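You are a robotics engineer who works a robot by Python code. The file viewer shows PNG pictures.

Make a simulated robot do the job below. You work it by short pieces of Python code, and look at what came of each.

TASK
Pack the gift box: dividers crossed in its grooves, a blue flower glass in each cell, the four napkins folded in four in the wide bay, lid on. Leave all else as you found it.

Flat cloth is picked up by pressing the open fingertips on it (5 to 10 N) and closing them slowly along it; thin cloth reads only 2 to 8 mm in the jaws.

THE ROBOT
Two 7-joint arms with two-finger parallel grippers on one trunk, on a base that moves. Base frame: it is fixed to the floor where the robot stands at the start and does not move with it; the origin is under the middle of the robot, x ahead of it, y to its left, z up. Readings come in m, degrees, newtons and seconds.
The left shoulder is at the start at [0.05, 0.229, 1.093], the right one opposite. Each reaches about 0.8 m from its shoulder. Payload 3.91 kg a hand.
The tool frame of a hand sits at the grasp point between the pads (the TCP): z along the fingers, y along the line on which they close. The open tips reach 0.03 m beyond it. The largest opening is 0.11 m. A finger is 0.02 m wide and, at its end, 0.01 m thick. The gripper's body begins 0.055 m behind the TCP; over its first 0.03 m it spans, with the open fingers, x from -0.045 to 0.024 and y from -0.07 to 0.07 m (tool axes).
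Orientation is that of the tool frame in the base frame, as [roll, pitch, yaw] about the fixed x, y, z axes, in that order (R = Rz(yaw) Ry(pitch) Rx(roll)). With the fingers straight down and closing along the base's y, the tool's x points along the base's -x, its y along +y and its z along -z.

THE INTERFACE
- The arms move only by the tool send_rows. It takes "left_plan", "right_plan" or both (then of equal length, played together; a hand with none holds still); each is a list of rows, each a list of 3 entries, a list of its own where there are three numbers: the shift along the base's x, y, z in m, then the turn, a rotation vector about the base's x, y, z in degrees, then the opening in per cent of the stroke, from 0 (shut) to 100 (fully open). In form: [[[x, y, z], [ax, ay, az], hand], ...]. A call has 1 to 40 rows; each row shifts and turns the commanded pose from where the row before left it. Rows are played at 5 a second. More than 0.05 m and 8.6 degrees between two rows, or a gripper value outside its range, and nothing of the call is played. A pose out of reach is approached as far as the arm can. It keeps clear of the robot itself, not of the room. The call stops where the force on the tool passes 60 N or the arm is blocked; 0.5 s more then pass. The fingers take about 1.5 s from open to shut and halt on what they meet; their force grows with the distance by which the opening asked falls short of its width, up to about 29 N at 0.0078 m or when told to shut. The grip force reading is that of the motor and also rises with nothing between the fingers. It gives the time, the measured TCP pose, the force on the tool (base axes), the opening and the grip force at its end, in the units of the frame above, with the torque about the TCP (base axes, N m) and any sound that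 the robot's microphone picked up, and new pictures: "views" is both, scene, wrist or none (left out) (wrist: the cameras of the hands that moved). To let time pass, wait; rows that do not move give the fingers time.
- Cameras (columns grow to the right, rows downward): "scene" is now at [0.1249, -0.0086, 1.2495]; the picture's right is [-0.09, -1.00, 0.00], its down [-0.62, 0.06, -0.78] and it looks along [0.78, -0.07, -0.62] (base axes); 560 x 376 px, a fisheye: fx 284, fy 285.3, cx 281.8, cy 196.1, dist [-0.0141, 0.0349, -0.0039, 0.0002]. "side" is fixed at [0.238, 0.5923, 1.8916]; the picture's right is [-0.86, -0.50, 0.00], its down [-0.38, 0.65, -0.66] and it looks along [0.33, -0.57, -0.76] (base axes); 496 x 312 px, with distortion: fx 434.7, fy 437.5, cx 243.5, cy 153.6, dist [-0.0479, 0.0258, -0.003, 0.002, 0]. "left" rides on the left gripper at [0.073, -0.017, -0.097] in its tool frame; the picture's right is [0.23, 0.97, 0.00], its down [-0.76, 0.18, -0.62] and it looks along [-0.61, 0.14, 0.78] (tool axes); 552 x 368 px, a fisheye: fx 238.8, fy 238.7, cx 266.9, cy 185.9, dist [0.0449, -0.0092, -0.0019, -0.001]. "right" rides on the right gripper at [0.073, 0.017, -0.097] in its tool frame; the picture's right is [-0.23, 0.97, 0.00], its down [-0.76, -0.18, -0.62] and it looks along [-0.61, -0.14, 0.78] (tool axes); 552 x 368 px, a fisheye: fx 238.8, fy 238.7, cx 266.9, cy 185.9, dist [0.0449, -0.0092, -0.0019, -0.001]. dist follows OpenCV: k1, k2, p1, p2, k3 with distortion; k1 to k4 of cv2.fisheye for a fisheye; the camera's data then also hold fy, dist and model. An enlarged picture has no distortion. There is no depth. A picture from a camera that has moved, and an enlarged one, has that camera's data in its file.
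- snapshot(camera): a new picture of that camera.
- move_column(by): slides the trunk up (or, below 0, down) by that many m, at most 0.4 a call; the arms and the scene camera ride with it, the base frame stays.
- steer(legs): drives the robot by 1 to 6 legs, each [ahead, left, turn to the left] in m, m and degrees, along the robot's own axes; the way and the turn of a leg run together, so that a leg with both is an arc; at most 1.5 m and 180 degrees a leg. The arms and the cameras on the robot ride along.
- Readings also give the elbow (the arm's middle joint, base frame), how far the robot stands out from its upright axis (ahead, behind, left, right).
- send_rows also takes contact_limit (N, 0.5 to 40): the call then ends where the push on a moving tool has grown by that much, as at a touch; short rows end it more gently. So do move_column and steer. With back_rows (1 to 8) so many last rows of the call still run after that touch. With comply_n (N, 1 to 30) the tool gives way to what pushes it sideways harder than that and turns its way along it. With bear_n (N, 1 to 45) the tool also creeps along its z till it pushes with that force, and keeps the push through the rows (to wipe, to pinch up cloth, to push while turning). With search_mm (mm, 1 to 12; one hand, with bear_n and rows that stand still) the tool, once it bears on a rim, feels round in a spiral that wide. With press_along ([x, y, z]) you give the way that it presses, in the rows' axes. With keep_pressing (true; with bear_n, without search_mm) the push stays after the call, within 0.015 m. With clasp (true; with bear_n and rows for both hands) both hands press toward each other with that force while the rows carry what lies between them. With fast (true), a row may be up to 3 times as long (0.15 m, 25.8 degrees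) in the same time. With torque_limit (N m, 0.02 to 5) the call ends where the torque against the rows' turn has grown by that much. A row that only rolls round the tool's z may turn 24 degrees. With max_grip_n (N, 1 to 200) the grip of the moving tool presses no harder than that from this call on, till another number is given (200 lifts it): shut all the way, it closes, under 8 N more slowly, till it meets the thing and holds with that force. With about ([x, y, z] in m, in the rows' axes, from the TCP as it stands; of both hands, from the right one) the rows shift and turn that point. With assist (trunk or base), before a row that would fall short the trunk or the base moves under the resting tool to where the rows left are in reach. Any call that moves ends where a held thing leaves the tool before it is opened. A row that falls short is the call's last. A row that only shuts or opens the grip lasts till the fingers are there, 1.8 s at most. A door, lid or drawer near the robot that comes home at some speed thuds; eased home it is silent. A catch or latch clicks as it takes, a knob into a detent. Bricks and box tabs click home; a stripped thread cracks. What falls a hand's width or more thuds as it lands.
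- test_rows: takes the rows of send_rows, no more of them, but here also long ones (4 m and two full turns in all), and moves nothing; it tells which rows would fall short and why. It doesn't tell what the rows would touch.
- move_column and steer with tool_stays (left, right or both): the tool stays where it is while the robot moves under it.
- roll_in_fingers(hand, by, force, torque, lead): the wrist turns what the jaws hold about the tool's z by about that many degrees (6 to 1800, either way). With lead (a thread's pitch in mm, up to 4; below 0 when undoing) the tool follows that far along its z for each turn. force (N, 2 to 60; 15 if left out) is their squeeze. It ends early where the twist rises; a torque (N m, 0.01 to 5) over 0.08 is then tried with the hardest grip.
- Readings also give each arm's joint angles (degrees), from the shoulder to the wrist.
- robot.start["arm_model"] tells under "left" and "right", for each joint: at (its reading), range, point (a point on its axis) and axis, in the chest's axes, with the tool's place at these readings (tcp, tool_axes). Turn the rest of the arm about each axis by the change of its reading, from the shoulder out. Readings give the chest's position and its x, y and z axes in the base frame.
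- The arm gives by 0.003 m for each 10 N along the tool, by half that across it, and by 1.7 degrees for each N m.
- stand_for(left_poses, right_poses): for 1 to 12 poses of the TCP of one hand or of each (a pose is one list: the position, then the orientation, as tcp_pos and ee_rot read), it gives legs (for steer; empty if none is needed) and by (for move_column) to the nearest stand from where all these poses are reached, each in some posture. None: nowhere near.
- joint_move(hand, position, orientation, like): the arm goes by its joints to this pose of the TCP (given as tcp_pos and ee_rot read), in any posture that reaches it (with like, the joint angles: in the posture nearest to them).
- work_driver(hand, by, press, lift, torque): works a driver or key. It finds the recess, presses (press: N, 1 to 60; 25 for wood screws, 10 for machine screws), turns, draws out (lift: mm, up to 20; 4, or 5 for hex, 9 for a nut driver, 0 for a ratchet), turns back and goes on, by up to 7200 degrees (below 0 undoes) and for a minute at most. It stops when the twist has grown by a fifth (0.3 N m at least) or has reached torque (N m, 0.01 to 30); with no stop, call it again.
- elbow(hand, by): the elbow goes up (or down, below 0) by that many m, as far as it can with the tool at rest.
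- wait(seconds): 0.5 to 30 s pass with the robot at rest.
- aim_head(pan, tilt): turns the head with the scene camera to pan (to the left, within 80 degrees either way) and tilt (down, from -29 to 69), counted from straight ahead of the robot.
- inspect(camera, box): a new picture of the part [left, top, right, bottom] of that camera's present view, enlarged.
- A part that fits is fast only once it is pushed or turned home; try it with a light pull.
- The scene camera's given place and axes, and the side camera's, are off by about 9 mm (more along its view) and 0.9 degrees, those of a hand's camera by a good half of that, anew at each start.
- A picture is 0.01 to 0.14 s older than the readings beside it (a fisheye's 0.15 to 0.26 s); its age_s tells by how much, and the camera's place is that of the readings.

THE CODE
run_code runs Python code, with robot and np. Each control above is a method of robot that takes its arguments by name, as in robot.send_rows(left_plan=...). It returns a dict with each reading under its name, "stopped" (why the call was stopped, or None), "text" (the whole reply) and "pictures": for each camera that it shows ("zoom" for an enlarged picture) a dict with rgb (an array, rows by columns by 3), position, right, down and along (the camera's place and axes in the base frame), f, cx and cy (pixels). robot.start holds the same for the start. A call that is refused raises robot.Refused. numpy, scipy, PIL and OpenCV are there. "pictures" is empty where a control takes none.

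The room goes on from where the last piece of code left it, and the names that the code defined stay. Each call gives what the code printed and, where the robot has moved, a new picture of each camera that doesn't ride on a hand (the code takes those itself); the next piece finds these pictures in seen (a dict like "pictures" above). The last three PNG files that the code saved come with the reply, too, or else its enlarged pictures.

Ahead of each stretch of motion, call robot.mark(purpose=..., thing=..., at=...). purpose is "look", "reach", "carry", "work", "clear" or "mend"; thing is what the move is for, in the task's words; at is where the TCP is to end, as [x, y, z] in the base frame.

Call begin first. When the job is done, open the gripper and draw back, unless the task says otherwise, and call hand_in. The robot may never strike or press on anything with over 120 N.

Request:
begin()

```text
The code runs in /workdir/runs/start0.
time_s: 0.0
left_tcp_pos: [0.4677, 0.1294, 1.0729]
left_ee_rot: [179.8, 0.0, 179.8]
left_force: [0.0, 0.0, 0.0]
left_ft_torque: [0.0, 0.0, 0.0]
left_finger_gap: 0.11
left_gripper_force: 0.0
left_joint angles: [117.1, 31.0, -97.0, 89.4, -67.0, 97.6, -121.8]
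left_elbow: [0.2969, 0.372, 1.216]
right_tcp_pos: [0.3776, -0.1791, 1.0414]
right_ee_rot: [179.9, 0.2, 179.7]
right_force: [0.0, 0.0, 0.0]
right_ft_torque: [0.0, 0.0, 0.0]
right_finger_gap: 0.11
right_gripper_force: 0.0
right_joint angles: [115.4, 48.5, -92.9, 115.7, -68.0, 97.0, -111.6]
right_elbow: [0.2491, -0.4479, 1.1858]
trunk travel left (down, up): [-0.313, 0.19]
robot x, y, heading: [-0.0028, 0.0008, 0.1]
stands out: [0.52, 0.3, 0.44, 0.51]
chest position: [0.0001, -0.0001, 1.0929]
chest axes: [[1.0, 0.0, 0.0], [0.0, 1.0, 0.0], [0.0, 0.0, 1.0]]
head pan, tilt: [-5.1, 38.6]
at 0 s; pictures: scene, side
```

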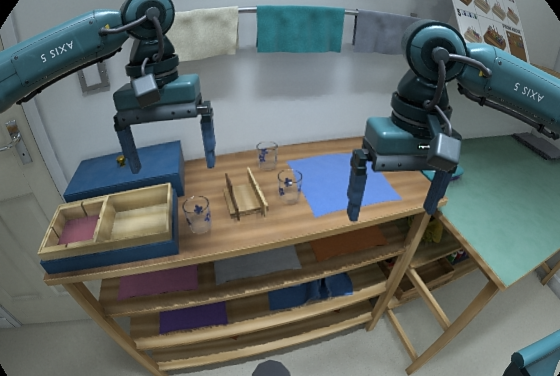

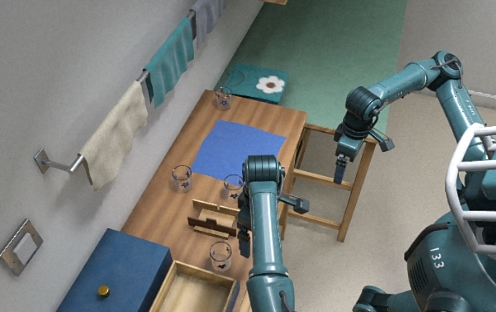

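```python
import numpy as np, cv2
from PIL import Image
print(robot.start.keys())
for k,v in robot.start.items():
    if k not in('pictures','text'): print(k,v)
for k,p in robot.start['pictures'].items():
    print(k,{a:b for a,b in p.items() if a!='rgb'})
r=robot.inspect(camera='scene',box=[30,130,230,290]); 
r=robot.inspect(camera='scene',box=[170,120,420,260])
r=robot.inspect(camera='side',box=[40,180,270,312])
```

```text
dict_keys(['stopped', 'text', 'time_s', 'left_tcp_pos', 'left_ee_rot', 'left_force', 'left_ft_torque', 'left_finger_gap', 'left_gripper_force', 'left_joint angles', 'left_elbow', 'right_tcp_pos', 'right_ee_rot', 'right_force', 'right_ft_torque', 'right_finger_gap', 'right_gripper_force', 'right_joint angles', 'right_elbow', 'trunk travel left (down, up)', 'robot x, y, heading', 'stands out', 'chest position', 'chest axes', 'head pan, tilt', 'pictures', 'arm_model'])
stopped None
time_s 0.0
left_tcp_pos [0.4677, 0.1294, 1.0729]
left_ee_rot [179.8, 0.0, 179.8]
left_force [0.0, 0.0, 0.0]
left_ft_torque [0.0, 0.0, 0.0]
left_finger_gap 0.11
left_gripper_force 0.0
left_joint angles [117.1, 31.0, -97.0, 89.4, -67.0, 97.6, -121.8]
left_elbow [0.2969, 0.372, 1.216]
right_tcp_pos [0.3776, -0.1791, 1.0414]
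right_ee_rot [179.9, 0.2, 179.7]
right_force [0.0, 0.0, 0.0]
right_ft_torque [0.0, 0.0, 0.0]
right_finger_gap 0.11
right_gripper_force 0.0
right_joint angles [115.4, 48.5, -92.9, 115.7, -68.0, 97.0, -111.6]
right_elbow [0.2491, -0.4479, 1.1858]
trunk travel left (down, up) [-0.313, 0.19]
robot x, y, heading [-0.0028, 0.0008, 0.1]
stands out [0.52, 0.3, 0.44, 0.51]
chest position [0.0001, -0.0001, 1.0929]
chest axes [[1.0, 0.0, 0.0], [0.0, 1.0, 0.0], [0.0, 0.0, 1.0]]
head pan, tilt [-5.1, 38.6]
arm_model {'left': {'at': [117.09, 31.0, -96.97, 89.35, -67.04, 97.55, -121.78], 'range': [[-66.0, 170.0], [-23.0, 147.0], [-147.0, 147.0], [2.0, 144.0], [-164.0, 164.0], [-115.0, 115.0], [-172.0, 172.0]], 'point': [[0.05, 0.1646, 0.0], [0.05, 0.229, 0.0], [0.121, 0.2769, 0.0363], [0.2968, 0.3717, 0.1235], [0.3618, 0.301, 0.1436], [0.4677, 0.1287, 0.17], [0.4677, 0.1289, 0.115]], 'axis': [[0.0, -1.0, 0.0], [-0.4553, 0.0, 0.8903], [-0.7631, -0.5151, -0.3903], [0.3963, 0.1041, -0.9122], [-0.5191, 0.8449, -0.1291], [0.8519, 0.5237, 0.0021], [-0.0006, -0.0031, 1.0]], 'slides': [False, False, False, False, False, False, False], 'tcp': [0.4678, 0.1293, -0.02], 'tool_axes': [[-1.0, 0.0035, -0.0005], [0.0035, 1.0, 0.0032], [0.0006, 0.0031, -1.0]]}, 'right': {'at': [115.42, 48.52, -92.94, 115.74, -67.96, 96.98, -111.57], 'range': [[-66.0, 170.0], [-23.0, 147.0], [-147.0, 147.0], [2.0, 144.0], [-164.0, 164.0], [-115.0, 115.0], [-172.0, 172.0]], 'point': [[0.05, -0.1646, 0.0], [0.05, -0.229, 0.0], [0.1056, -0.2987, 0.0264], [0.2494, -0.448, 0.0936], [0.3016, -0.3673, 0.113], [0.3769, -0.1794, 0.1384], [0.3771, -0.1793, 0.0834]], 'axis': [[0.0, -1.0, 0.0], [0.4292, 0.0, -0.9032], [0.5982, -0.7492, 0.2843], [-0.3939, 0.034, 0.9185], [0.3687, 0.9212, 0.1241], [-0.9283, 0.3719, -0.0034], [0.0041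, 0.0011, -1.0]], 'slides': [False, False, False, False, False, False, False], 'tcp': [0.3776, -0.1792, -0.0516], 'tool_axes': [[-1.0, 0.0046, -0.004], [0.0046, 1.0, 0.0011], [0.0041, 0.0011, -1.0]]}}
scene {'position': array([ 0.1249, -0.0086,  1.2495]), 'right': array([-0.0897, -0.996 ,  0.    ]), 'down': array([-0.6213,  0.0559, -0.7816]), 'along': array([ 0.7784, -0.0701, -0.6238]), 'f': 284.0, 'cx': 281.8, 'cy': 196.1, 'fy': 285.3, 'dist': array([-0.0141,  0.0349, -0.0039,  0.0002]), 'model': 'fisheye', 'age_s': 0.194}
right {'position': array([ 0.304 , -0.161 ,  1.1387]), 'right': array([ 2.322e-01,  9.727e-01, -3.000e-04]), 'down': array([ 0.7586, -0.1809,  0.6259]), 'along': array([ 0.6087, -0.1456, -0.78  ]), 'f': 238.8, 'cx': 266.9, 'cy': 185.9, 'fy': 238.7, 'dist': array([ 0.0449, -0.0092, -0.0019, -0.001 ]), 'model': 'fisheye', 'age_s': 0.157}
left {'position': array([0.3943, 0.112 , 1.17  ]), 'right': array([-0.2235,  0.9747,  0.001 ]), 'down': array([0.7624, 0.1742, 0.6233]), 'along': array([ 0.6073,  0.14  , -0.782 ]), 'f': 238.8, 'cx': 266.9, 'cy': 185.9, 'fy': 238.7, 'dist': array([ 0.0449, -0.0092, -0.0019, -0.001 ]), 'model': 'fisheye', 'age_s': 0.211}
side {'position': array([0.238 , 0.5923, 1.8916]), 'right': array([-0.8642, -0.5032,  0.    ]), 'down': array([-0.38  ,  0.6526, -0.6555]), 'along': array([ 0.3298, -0.5665, -0.7552]), 'f': 434.7, 'cx': 243.5, 'cy': 153.6, 'fy': 437.5, 'dist': array([-0.0479,  0.0258, -0.003 ,  0.002 ,  0.    ]), 'model': 'radial', 'age_s': 0.09}
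at 0 s; pictures: 002_zoom.png, 003_zoom.png, 004_zoom.png
```

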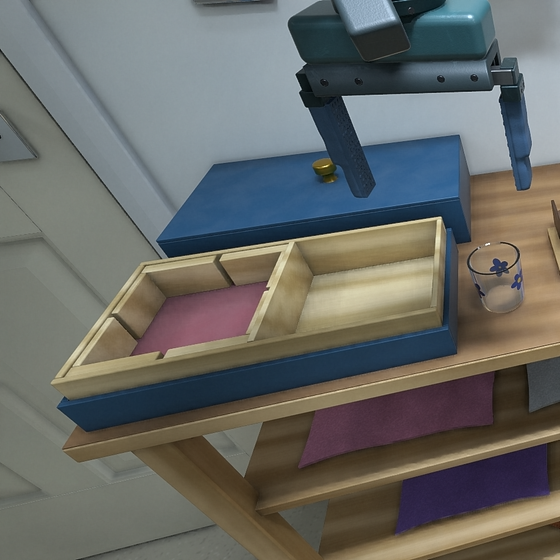

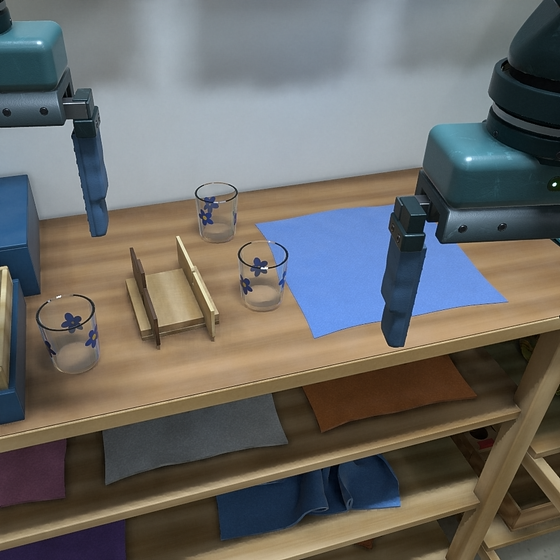

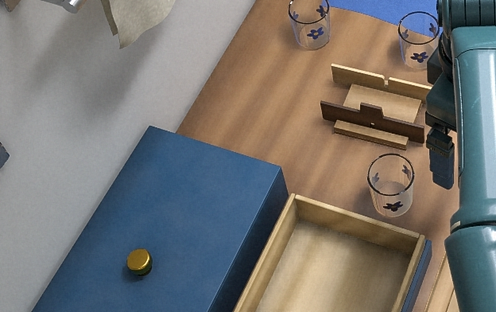

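```python
r=robot.inspect(camera='scene',box=[430,0,560,100]); 
r=robot.inspect(camera='scene',box=[90,220,400,376])
r=robot.inspect(camera='side',box=[170,50,330,210])
```

```text
at 0 s; pictures: 005_zoom.png, 006_zoom.png, 007_zoom.png
```

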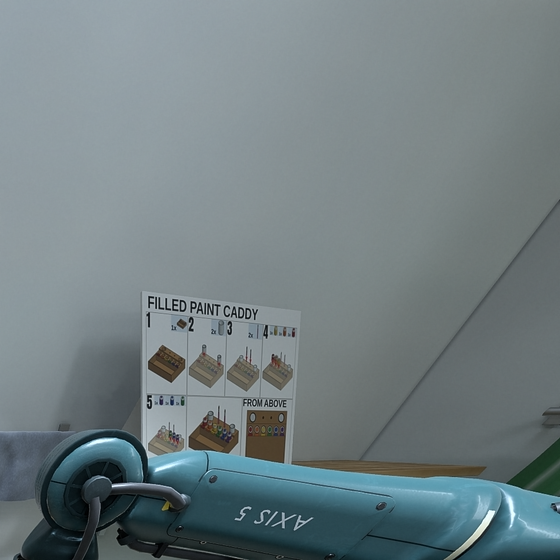

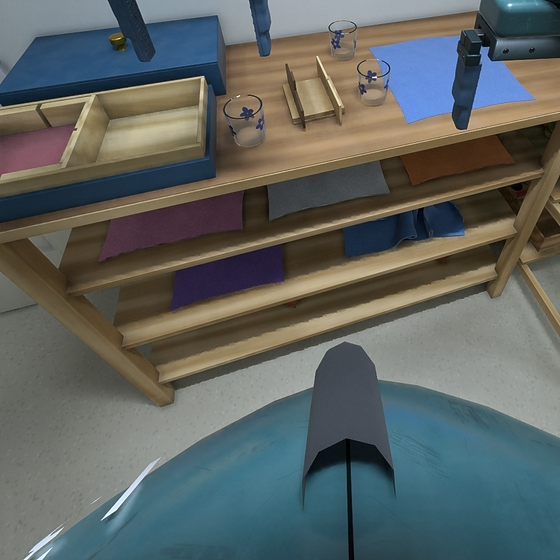

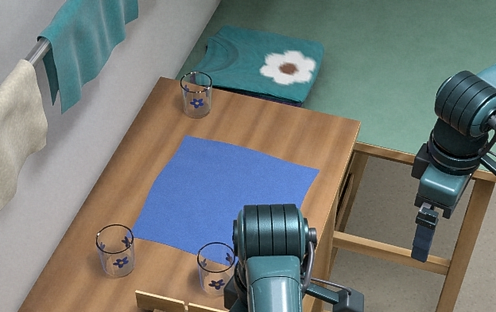

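```python
r=robot.inspect(camera='scene',box=[285,170,345,230]); 
r=robot.inspect(camera='side',box=[185,110,295,190])
r=robot.inspect(camera='scene',box=[200,215,400,325])
```

```text
at 0 s; pictures: 008_zoom.png, 009_zoom.png, 010_zoom.png
```

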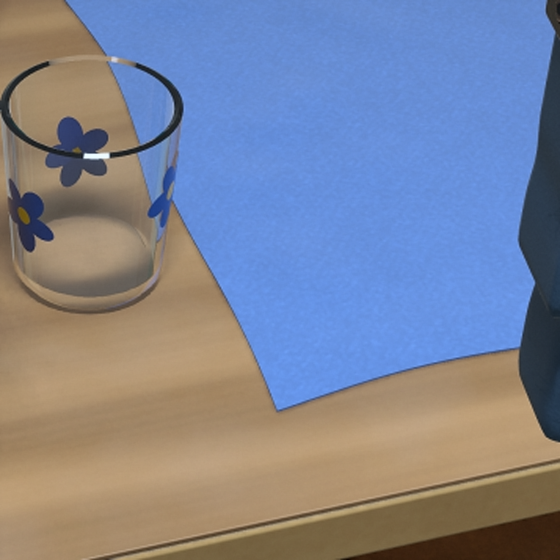

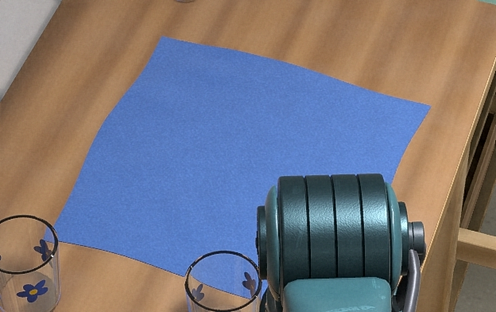

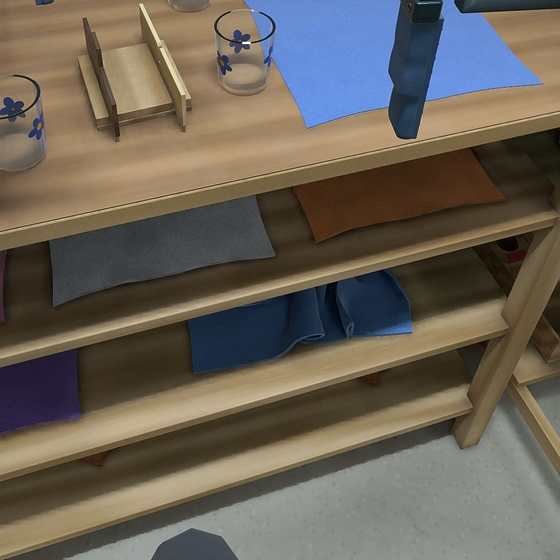

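```python
for c in ['left','right']:
    r=robot.snapshot(camera=c); p=r['pictures'][c]
    Image.fromarray(p['rgb']).resize((1104,736),Image.LANCZOS).save(f'{c}.png')
```

```text
at 0 s; pictures: left.png, right.png
```

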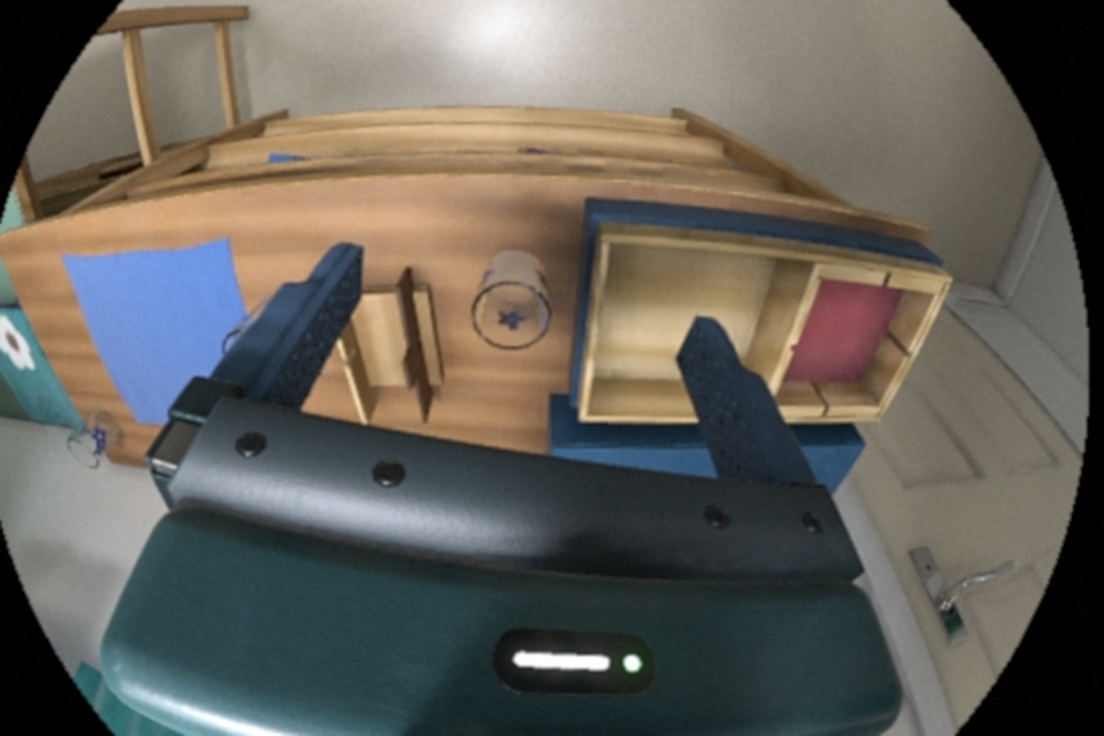

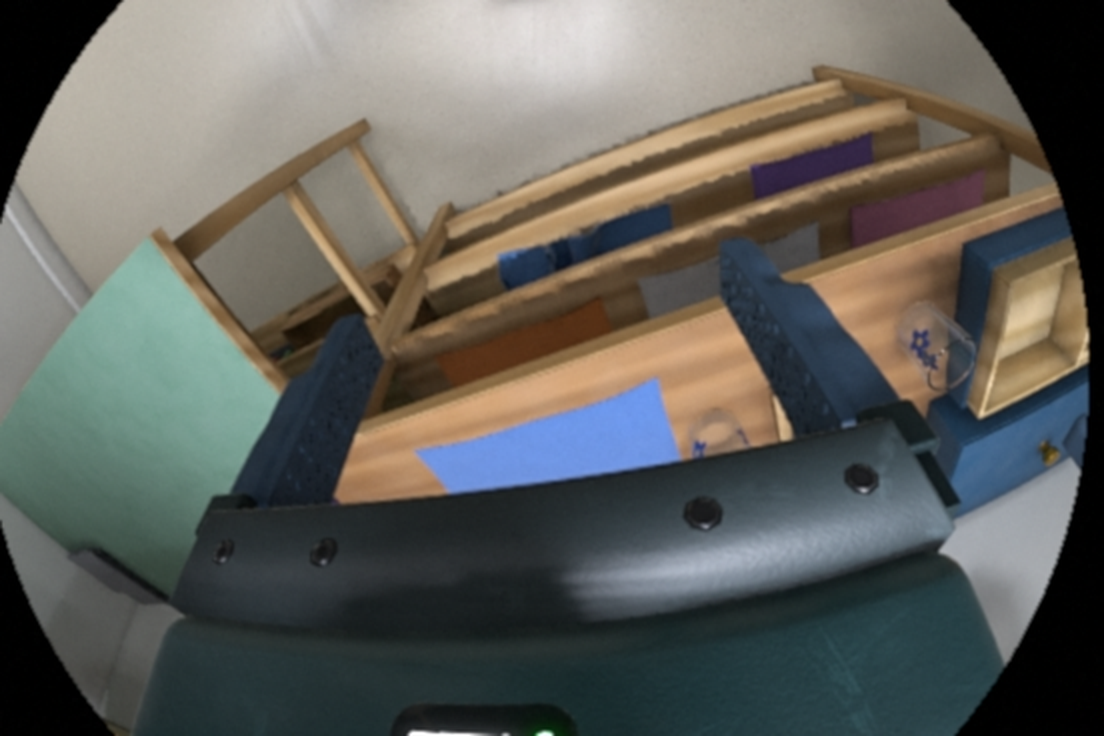

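```python
r=robot.inspect(camera='scene',box=[160,0,430,100]); 
r=robot.inspect(camera='side',box=[30,0,230,200])
r=robot.inspect(camera='scene',box=[400,100,560,300])
```

```text
at 0 s; pictures: 013_zoom.png, 014_zoom.png, 015_zoom.png
```

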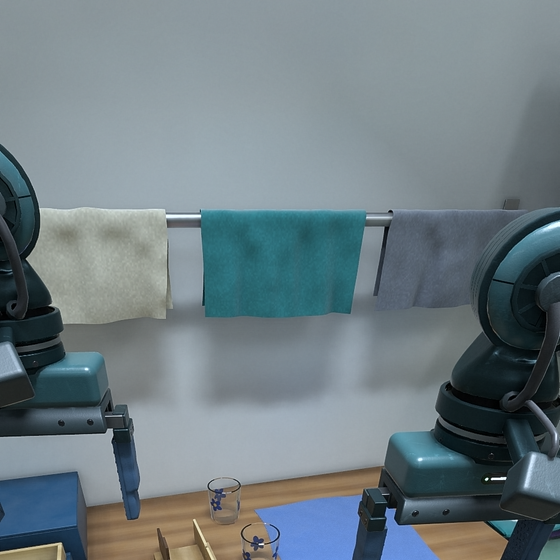

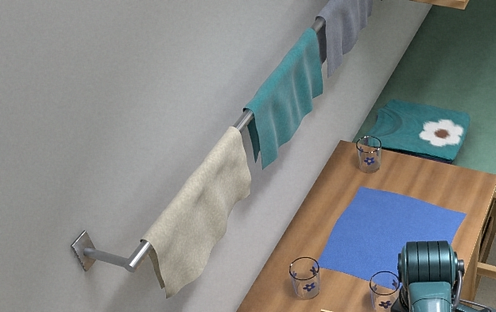

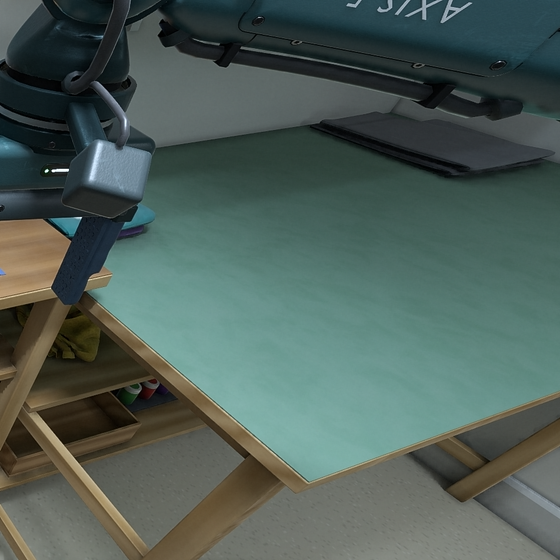

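```python
from scipy.spatial.transform import Rotation as Rot
from scipy.optimize import least_squares
def Kof(p): return np.array([[p['f'],0,p['cx']],[0,p.get('fy',p['f']),p['cy']],[0,0,1.]])
def Rof(p): return np.stack([p['right'],p['down'],p['along']],1).astype(float)
def ray(p,uv):
    uv=np.array(uv,float).reshape(-1,1,2); K=Kof(p); m=p.get('model')
    if m=='fisheye':
        q=(uv[:,0]-[K[0,2],K[1,2]])/[K[0,0],K[1,1]]; td=np.linalg.norm(q,axis=1); th=td.copy(); k=p['dist']
        for _ in range(30):
            f=th*(1+k[0]*th**2+k[1]*th**4+k[2]*th**6+k[3]*th**8)-td
            df=1+3*k[0]*th**2+5*k[1]*th**4+7*k[2]*th**6+9*k[3]*th**8
            th=th-f/df
        d=np.c_[q/np.maximum(td,1e-9)[:,None]*np.sin(th)[:,None],np.cos(th)]
    else:
        if m=='radial': n=cv2.undistortPoints(uv,K,np.array(p['dist'],float))[:,0]
        else: n=(uv[:,0]-[K[0,2],K[1,2]])/[K[0,0],K[1,1]]
        d=np.c_[n,np.ones(len(n))]
    d=d@Rof(p).T; d/=np.linalg.norm(d,axis=1)[:,None]
    return d[0] if len(d)==1 else d
def proj(p,X):
    X=np.array(X,float).reshape(-1,3); c=(X-p['position'])@Rof(p); K=Kof(p); m=p.get('model')
    if m=='fisheye':
        r=np.linalg.norm(c[:,:2],axis=1); th=np.arctan2(r,c[:,2]); k=p['dist']
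        td=th*(1+k[0]*th**2+k[1]*th**4+k[2]*th**6+k[3]*th**8)
        q=c[:,:2]/np.maximum(r,1e-9)[:,None]*td[:,None]
        uv=q*[K[0,0],K[1,1]]+[K[0,2],K[1,2]]
    elif m=='radial':
        uv=cv2.projectPoints(c,np.zeros(3),np.zeros(3),K,np.array(p['dist'],float))[0][:,0]
    else: uv=c[:,:2]/c[:,2:]*[K[0,0],K[1,1]]+[K[0,2],K[1,2]]
    return uv[0] if len(uv)==1 else uv
def onz(p,uv,z):
    d=ray(p,uv).reshape(-1,3); t=(z-p['position'][2])/d[:,2]; X=p['position']+d*t[:,None]
    return X[0] if len(X)==1 else X
def tri(*obs):
    A=np.zeros((3,3));b=np.zeros(3)
    for p,uv in obs:
        d=ray(p,uv);M=np.eye(3)-np.outer(d,d);A+=M;b+=M@p['position']
    X=np.linalg.solve(A,b)
    return X,[round(float(np.linalg.norm(np.cross(X-p['position'],ray(p,uv)))),4) for p,uv in obs]
np.set_printoptions(precision=4,suppress=True)
def zoom(cam,box,name=None):
    r=robot.inspect(camera=cam,box=[int(b) for b in box]); p=r['pictures']['zoom']
    if name: Image.fromarray(p['rgb']).save(name+'.png')
    return p
S0=robot.start['pictures']['scene'];D0=robot.start['pictures']['side'];L0=robot.start['pictures']['left'];R0=robot.start['pictures']['right']
z=zoom('scene',[160,0,430,100]); print({a:b for a,b in z.items() if a!='rgb'},z['rgb'].shape)
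z2=zoom('side',[30,0,230,200]); print({a:b for a,b in z2.items() if a!='rgb'},z2['rgb'].shape)
print('teal top left',tri((z,(202,210)),(z2,(248,106))))
print('teal top right',tri((z,(366,211)),(z2,(312,28))))
print('teal bot left',tri((z,(205,317)),(z2,(263,169))))
print('teal bot right',tri((z,(351,313)),(z2,(323,93))))
print('cream top right',tri((z,(165,210)),(z2,(234,127))))
print('cream bot right',tri((z,(166,318)),(z2,(251,190))))
print('nap near-left... far-left',tri((S0,(288,159)),(D0,(191,169))))
print('nap near right',tri((S0,(402,199)),(D0,(286,137))))
print('knob',tri((S0,(120,157)),(D0,(103,289))))
```

```text
{'position': array([ 0.1249, -0.0086,  1.2495]), 'right': array([-0.0897, -0.996 ,  0.    ]), 'down': array([-0.6213,  0.0559, -0.7816]), 'along': array([ 0.7784, -0.0701, -0.6238]), 'f': 447.8, 'cx': 247.1, 'cy': 564.2, 'age_s': 0.194} (560, 560, 3)
{'position': array([0.238 , 0.5923, 1.8916]), 'right': array([-0.8642, -0.5032,  0.    ]), 'down': array([-0.38  ,  0.6526, -0.6555]), 'along': array([ 0.3298, -0.5665, -0.7552]), 'f': 672.6, 'cx': 399.8, 'cy': 238.7, 'age_s': 0.09} (312, 496, 3)
teal top left (array([ 0.8608, -0.0142,  1.244 ]), [0.0034, 0.0034])
teal top right (array([ 0.9014, -0.243 ,  1.2433]), [0.0024, 0.0024])
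teal bot left (array([ 0.8512, -0.0094,  1.1223]), [0.0052, 0.0052])
teal bot right (array([ 0.8833, -0.2332,  1.1194]), [0.0045, 0.0045])
cream top right (array([0.8491, 0.0334, 1.2432]), [0.0048, 0.0048])
cream bot right (array([0.8341, 0.044 , 1.1257]), [0.0039, 0.0039])
nap near-left... far-left (array([ 0.8243, -0.0835,  0.8174]), [0.0087, 0.0087])
nap near right (array([ 0.622 , -0.3578,  0.8159]), [0.0052, 0.0052])
knob (array([0.7545, 0.3825, 0.9027]), [0.0099, 0.0099])
at 0 s; pictures: 016_zoom.png, 017_zoom.png
```

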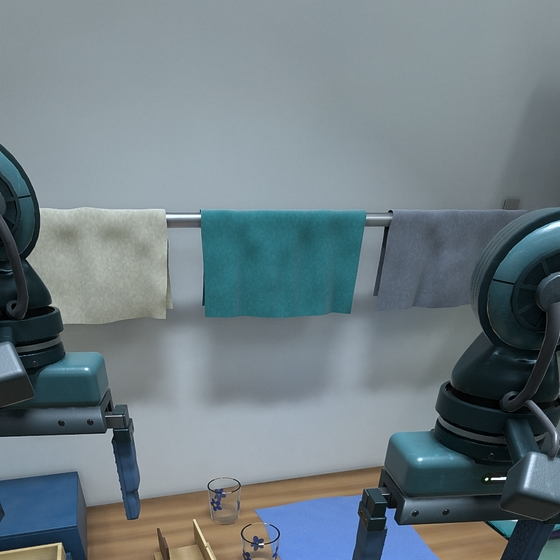

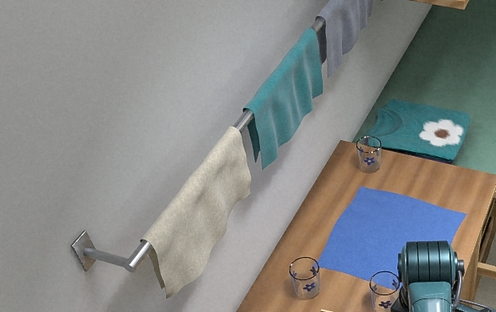

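```python
zs=zoom('scene',[90,220,400,376]); zr=zoom('right',[190,40,520,230]); 
zs2=zoom('scene',[100,255,230,345])
```

```text
at 0 s; pictures: 018_zoom.png, 019_zoom.png, 020_zoom.png
```

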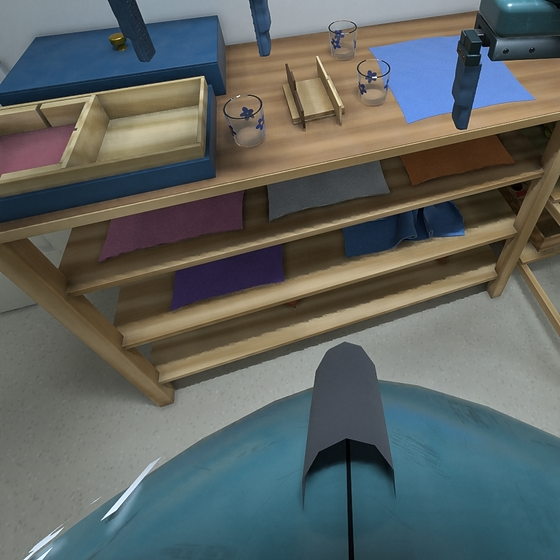

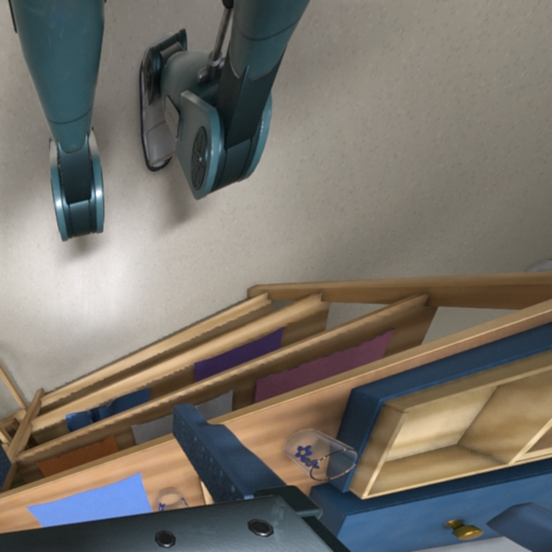

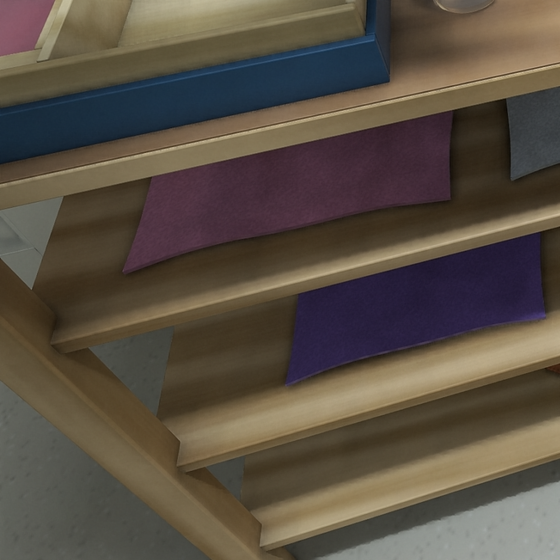

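```python
a,e=tri((zs,(98,262)),(zr,(393,330)));b,e2=tri((zs,(242,229)),(zr,(257,379)));print('pink',a,e,b,e2,np.linalg.norm(a-b))
zsh=(a[2]+b[2])/2
for n,u,v in [('pink',(98,262),(242,229)),('grey',(270,220),(389,193)),('orange',(412,185),(514,162))]:
    a,b=onz(zs,u,zsh),onz(zs,v,zsh);print(n,a,b,np.linalg.norm(a-b))
a,e=tri((zs,(171,309)),(zr,(283,328)));b,e2=tri((zs,(285,279)),(zr,(195,363)));print('purple',a,e,b,e2,np.linalg.norm(a-b))
zn=zoom('side',[185,110,295,190])
c=onz(zn,[(161,37),(431,105),(50,240)],0.816);print(c,np.linalg.norm(c[0]-c[1]),np.linalg.norm(c[0]-c[2]))
```

```text
pink [0.4891 0.4008 0.6419] [0.0068, 0.0068] [0.5284 0.1724 0.6416] [0.0056, 0.0056] 0.23178406909442345
pink [0.4818 0.396  0.6418] [0.5221 0.1694 0.6418] 0.23021895221395505
grey [0.5359 0.1218 0.6418] [ 0.5752 -0.1008  0.6418] 0.2260751462226196
orange [ 0.59   -0.1486  0.6418] [ 0.6295 -0.3721  0.6418] 0.22691194788884703
purple [0.4966 0.3502 0.4301] [0.0063, 0.0063] [0.5323 0.1228 0.4367] [0.0048, 0.0048] 0.23033445586781495
[[ 0.8651 -0.305   0.816 ]
 [ 0.6183 -0.352   0.816 ]
 [ 0.8176 -0.0631  0.816 ]] 0.2512564269339276 0.24649382664555777
at 0 s; pictures: 021_zoom.png
```

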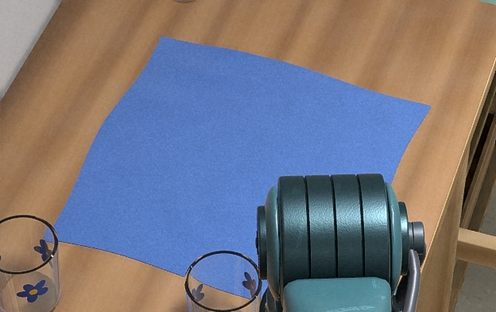

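```python
a=zoom('scene',[225,0,285,60]); b=zoom('scene',[300,150,360,210]); c=zoom('scene',[200,245,260,305]); d=zoom('side',[70,140,130,200]); e=zoom('side',[230,115,290,175]); f=zoom('scene',[505,115,560,170])
ims=[cv2.resize(x['rgb'],(560,560)) if x['rgb'].shape[0]==560 else np.pad(x['rgb'],((124,124),(32,32),(0,0))) for x in (a,b,c,d,e,f)]
Image.fromarray(np.vstack([np.hstack(ims[:3]),np.hstack(ims[3:])])).save('cmp.png')
```

```text
at 0 s; pictures: cmp.png
```

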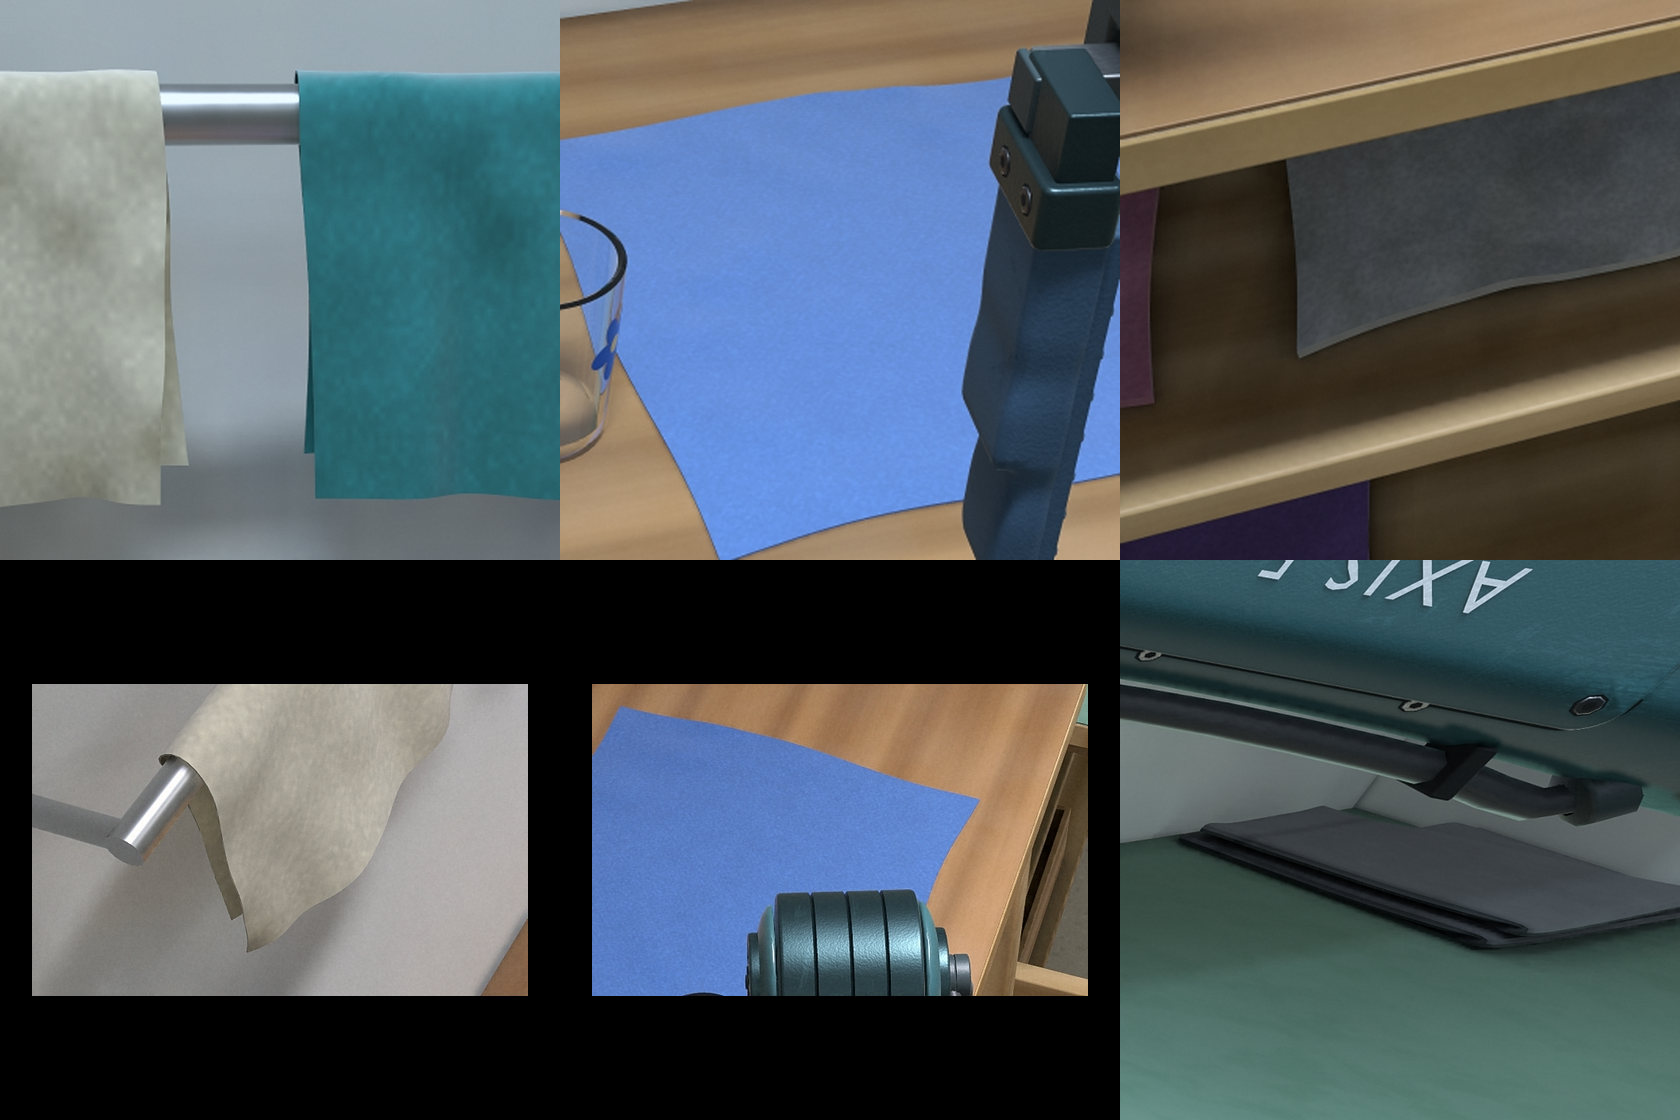

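```python
robot.mark(purpose='look',thing='the four napkins',at=[0.3776,-0.1791,1.0414])
r=robot.aim_head(pan=-75,tilt=28); HR=r['pictures']['scene']; Image.fromarray(HR['rgb']).resize((1120,752),Image.LANCZOS).save('hr.png')
r=robot.aim_head(pan=70,tilt=28); HL=r['pictures']['scene']; Image.fromarray(HL['rgb']).resize((1120,752),Image.LANCZOS).save('hl.png')
print(r['text'])
```

```text
time_s: 4.5
left_tcp_pos: [0.4677, 0.1294, 1.0729]
left_ee_rot: [179.8, 0.0, 179.8]
left_force: [0.0, 0.1, 0.0]
left_ft_torque: [-0.02, 0.01, 0.01]
left_finger_gap: 0.11
left_gripper_force: 0.1
left_joint angles: [117.1, 31.0, -97.0, 89.4, -67.0, 97.6, -121.8]
left_elbow: [0.2969, 0.372, 1.216]
right_tcp_pos: [0.3776, -0.1791, 1.0414]
right_ee_rot: [179.9, 0.2, 179.7]
right_force: [0.1, -0.1, 0.1]
right_ft_torque: [0.0, 0.01, 0.0]
right_finger_gap: 0.11
right_gripper_force: 0.1
right_joint angles: [115.4, 48.5, -92.9, 115.7, -68.0, 97.0, -111.6]
right_elbow: [0.2491, -0.4479, 1.1858]
trunk travel left (down, up): [-0.313, 0.19]
robot x, y, heading: [-0.0028, 0.0008, 0.1]
stands out: [0.52, 0.3, 0.44, 0.51]
chest position: [0.0001, -0.0001, 1.0929]
chest axes: [[1.0, 0.0, 0.0], [0.0, 1.0, 0.0], [0.0, 0.0, 1.0]]
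head pan, tilt: [70.0, 28.0]
at 4 s; pictures: scene, side, hr.png, hl.png
```

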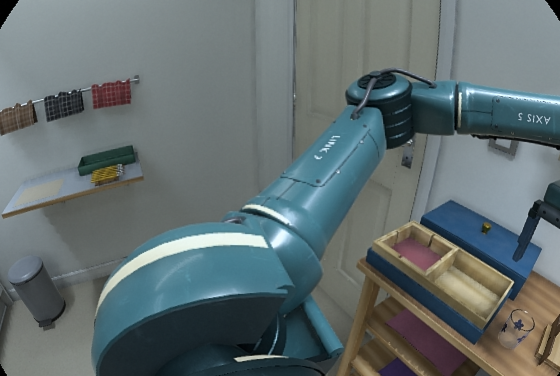

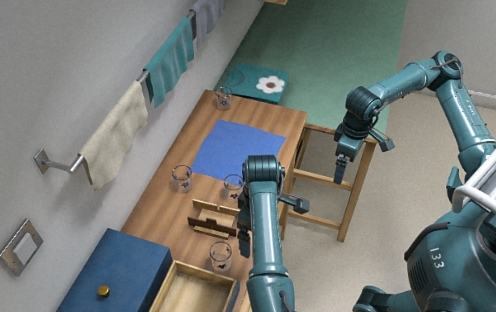

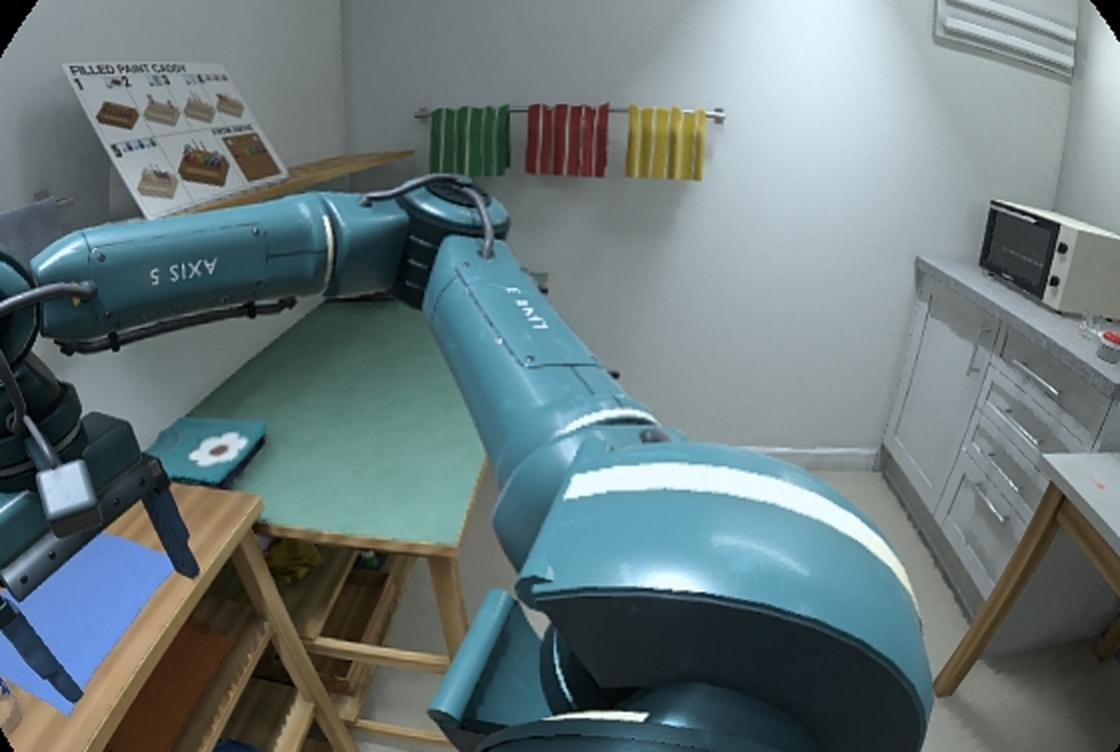

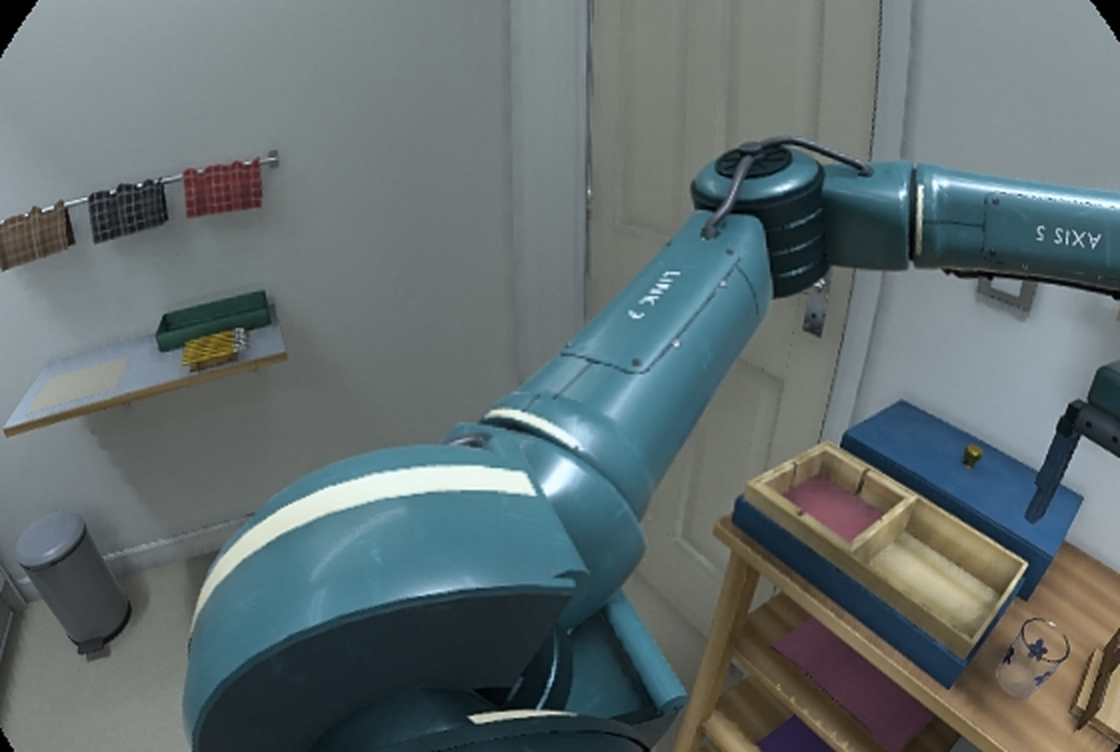

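```python
a=zoom('scene',[0,60,150,150]); 
d2=zoom('side',[70,140,130,200]); e2=zoom('side',[230,115,290,175]); z2b=zoom('side',[30,0,230,200])
def dif(x,y): return np.clip(np.abs(cv2.GaussianBlur(x['rgb'].astype(float),(0,0),1)-cv2.GaussianBlur(y['rgb'].astype(float),(0,0),1))*10,0,255).astype(np.uint8)
im=np.vstack([np.hstack([d2['rgb'],dif(d,d2)]),np.hstack([z2b['rgb'],dif(z2,z2b)])])
Image.fromarray(im).save('cmp.png'); Image.fromarray(a['rgb']).save('a.png')
b=zoom('scene',[360,190,560,376],'b')
```

```text
at 4 s; pictures: cmp.png, a.png, b.png
```

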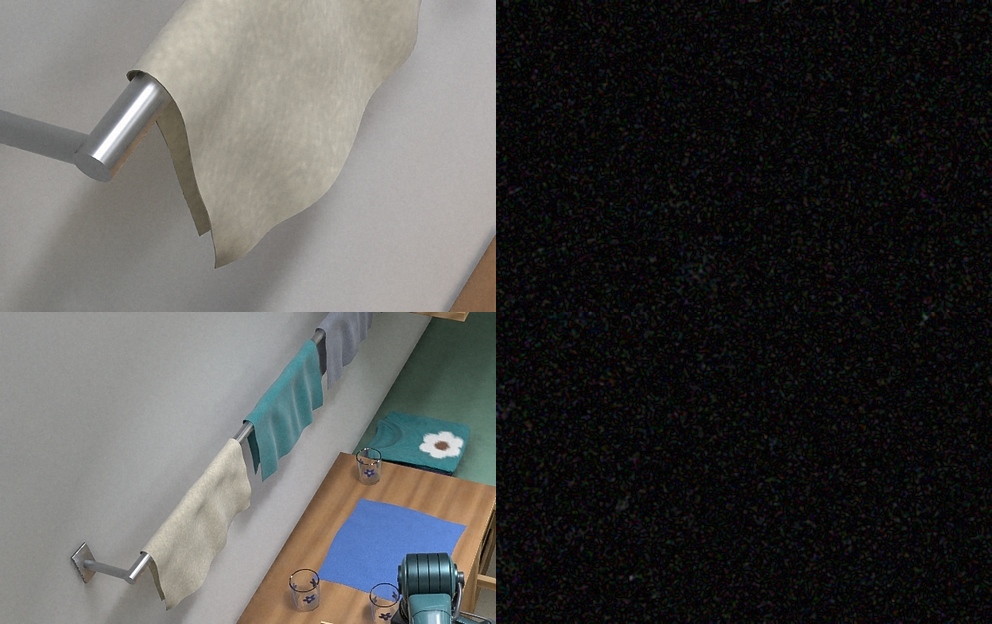

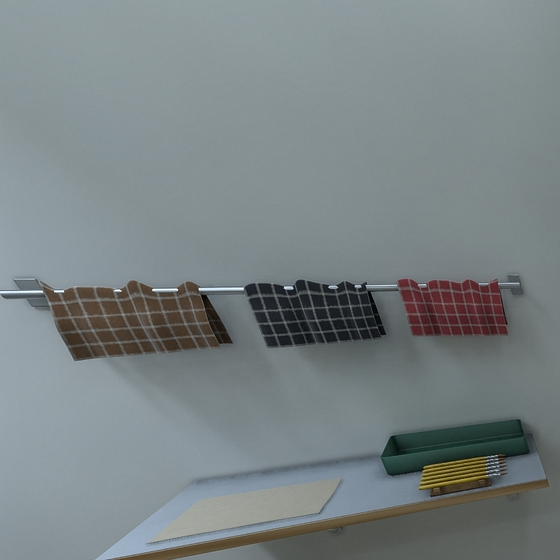

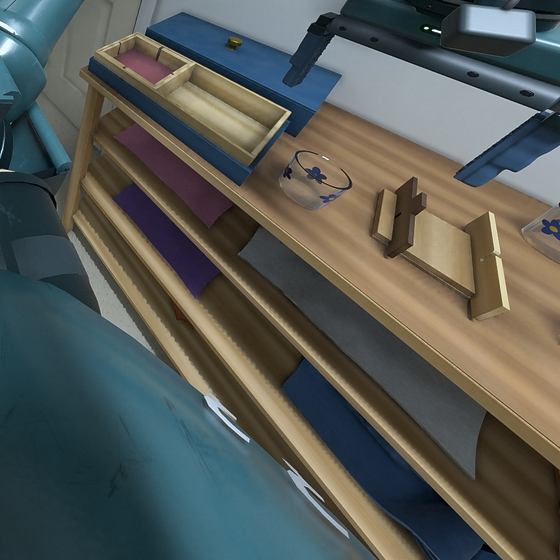

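```python
robot.mark(purpose='look',thing='dividers and gift box',at=[0.4677,0.1294,1.0729])
r=robot.aim_head(pan=22,tilt=42); S1=r['pictures']['scene']
def zat(cam,p,X,half,name=None):
    uv=proj(p,X); return zoom(cam,[uv[0]-half,uv[1]-half,uv[0]+half,uv[1]+half],name)
print(onz(S0,(245,200),0.83), onz(S0,(78,232),0.84))
zd1=zat('scene',S1,[0.645,0.03,0.84],42,'a')
zb1=zat('scene',S1,[0.53,0.44,0.87],50,'b')
zd2=zoom('side',[180,190,260,250],'c')
```

```text
[0.6416 0.0314 0.83  ] [0.5441 0.4382 0.84  ]
at 6 s; pictures: scene, side, a.png, b.png, c.png
```

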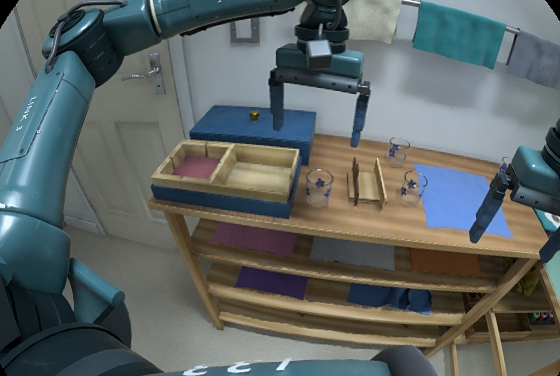

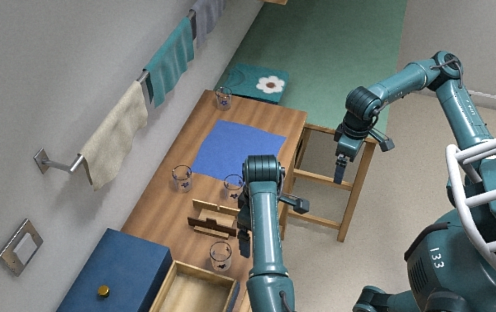

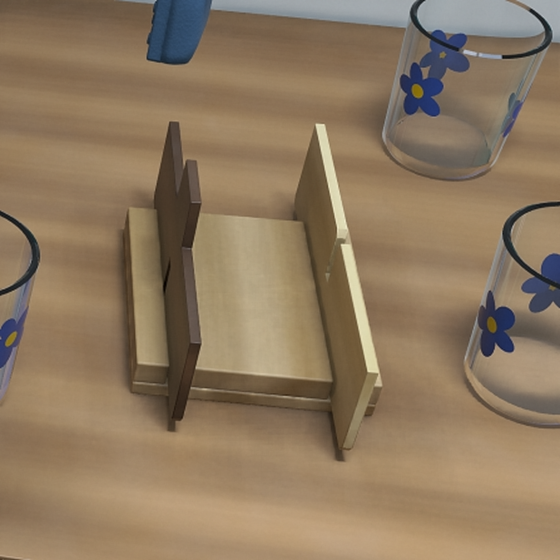

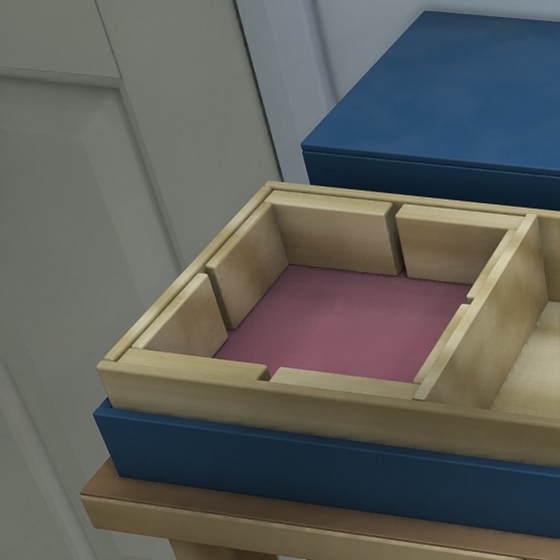

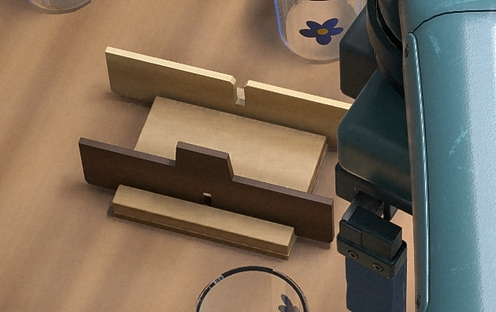

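```python
zl1=zat('left',L0,[0.645,0.03,0.84],50,'a')
zl2=zat('left',L0,[0.55,0.36,0.87],110,'b')
zb2=zat('scene',S1,[0.56,0.33,0.87],90,'c')
print(zl1['rgb'].shape)
```

```text
(552, 552, 3)
at 6 s; pictures: a.png, b.png, c.png
```

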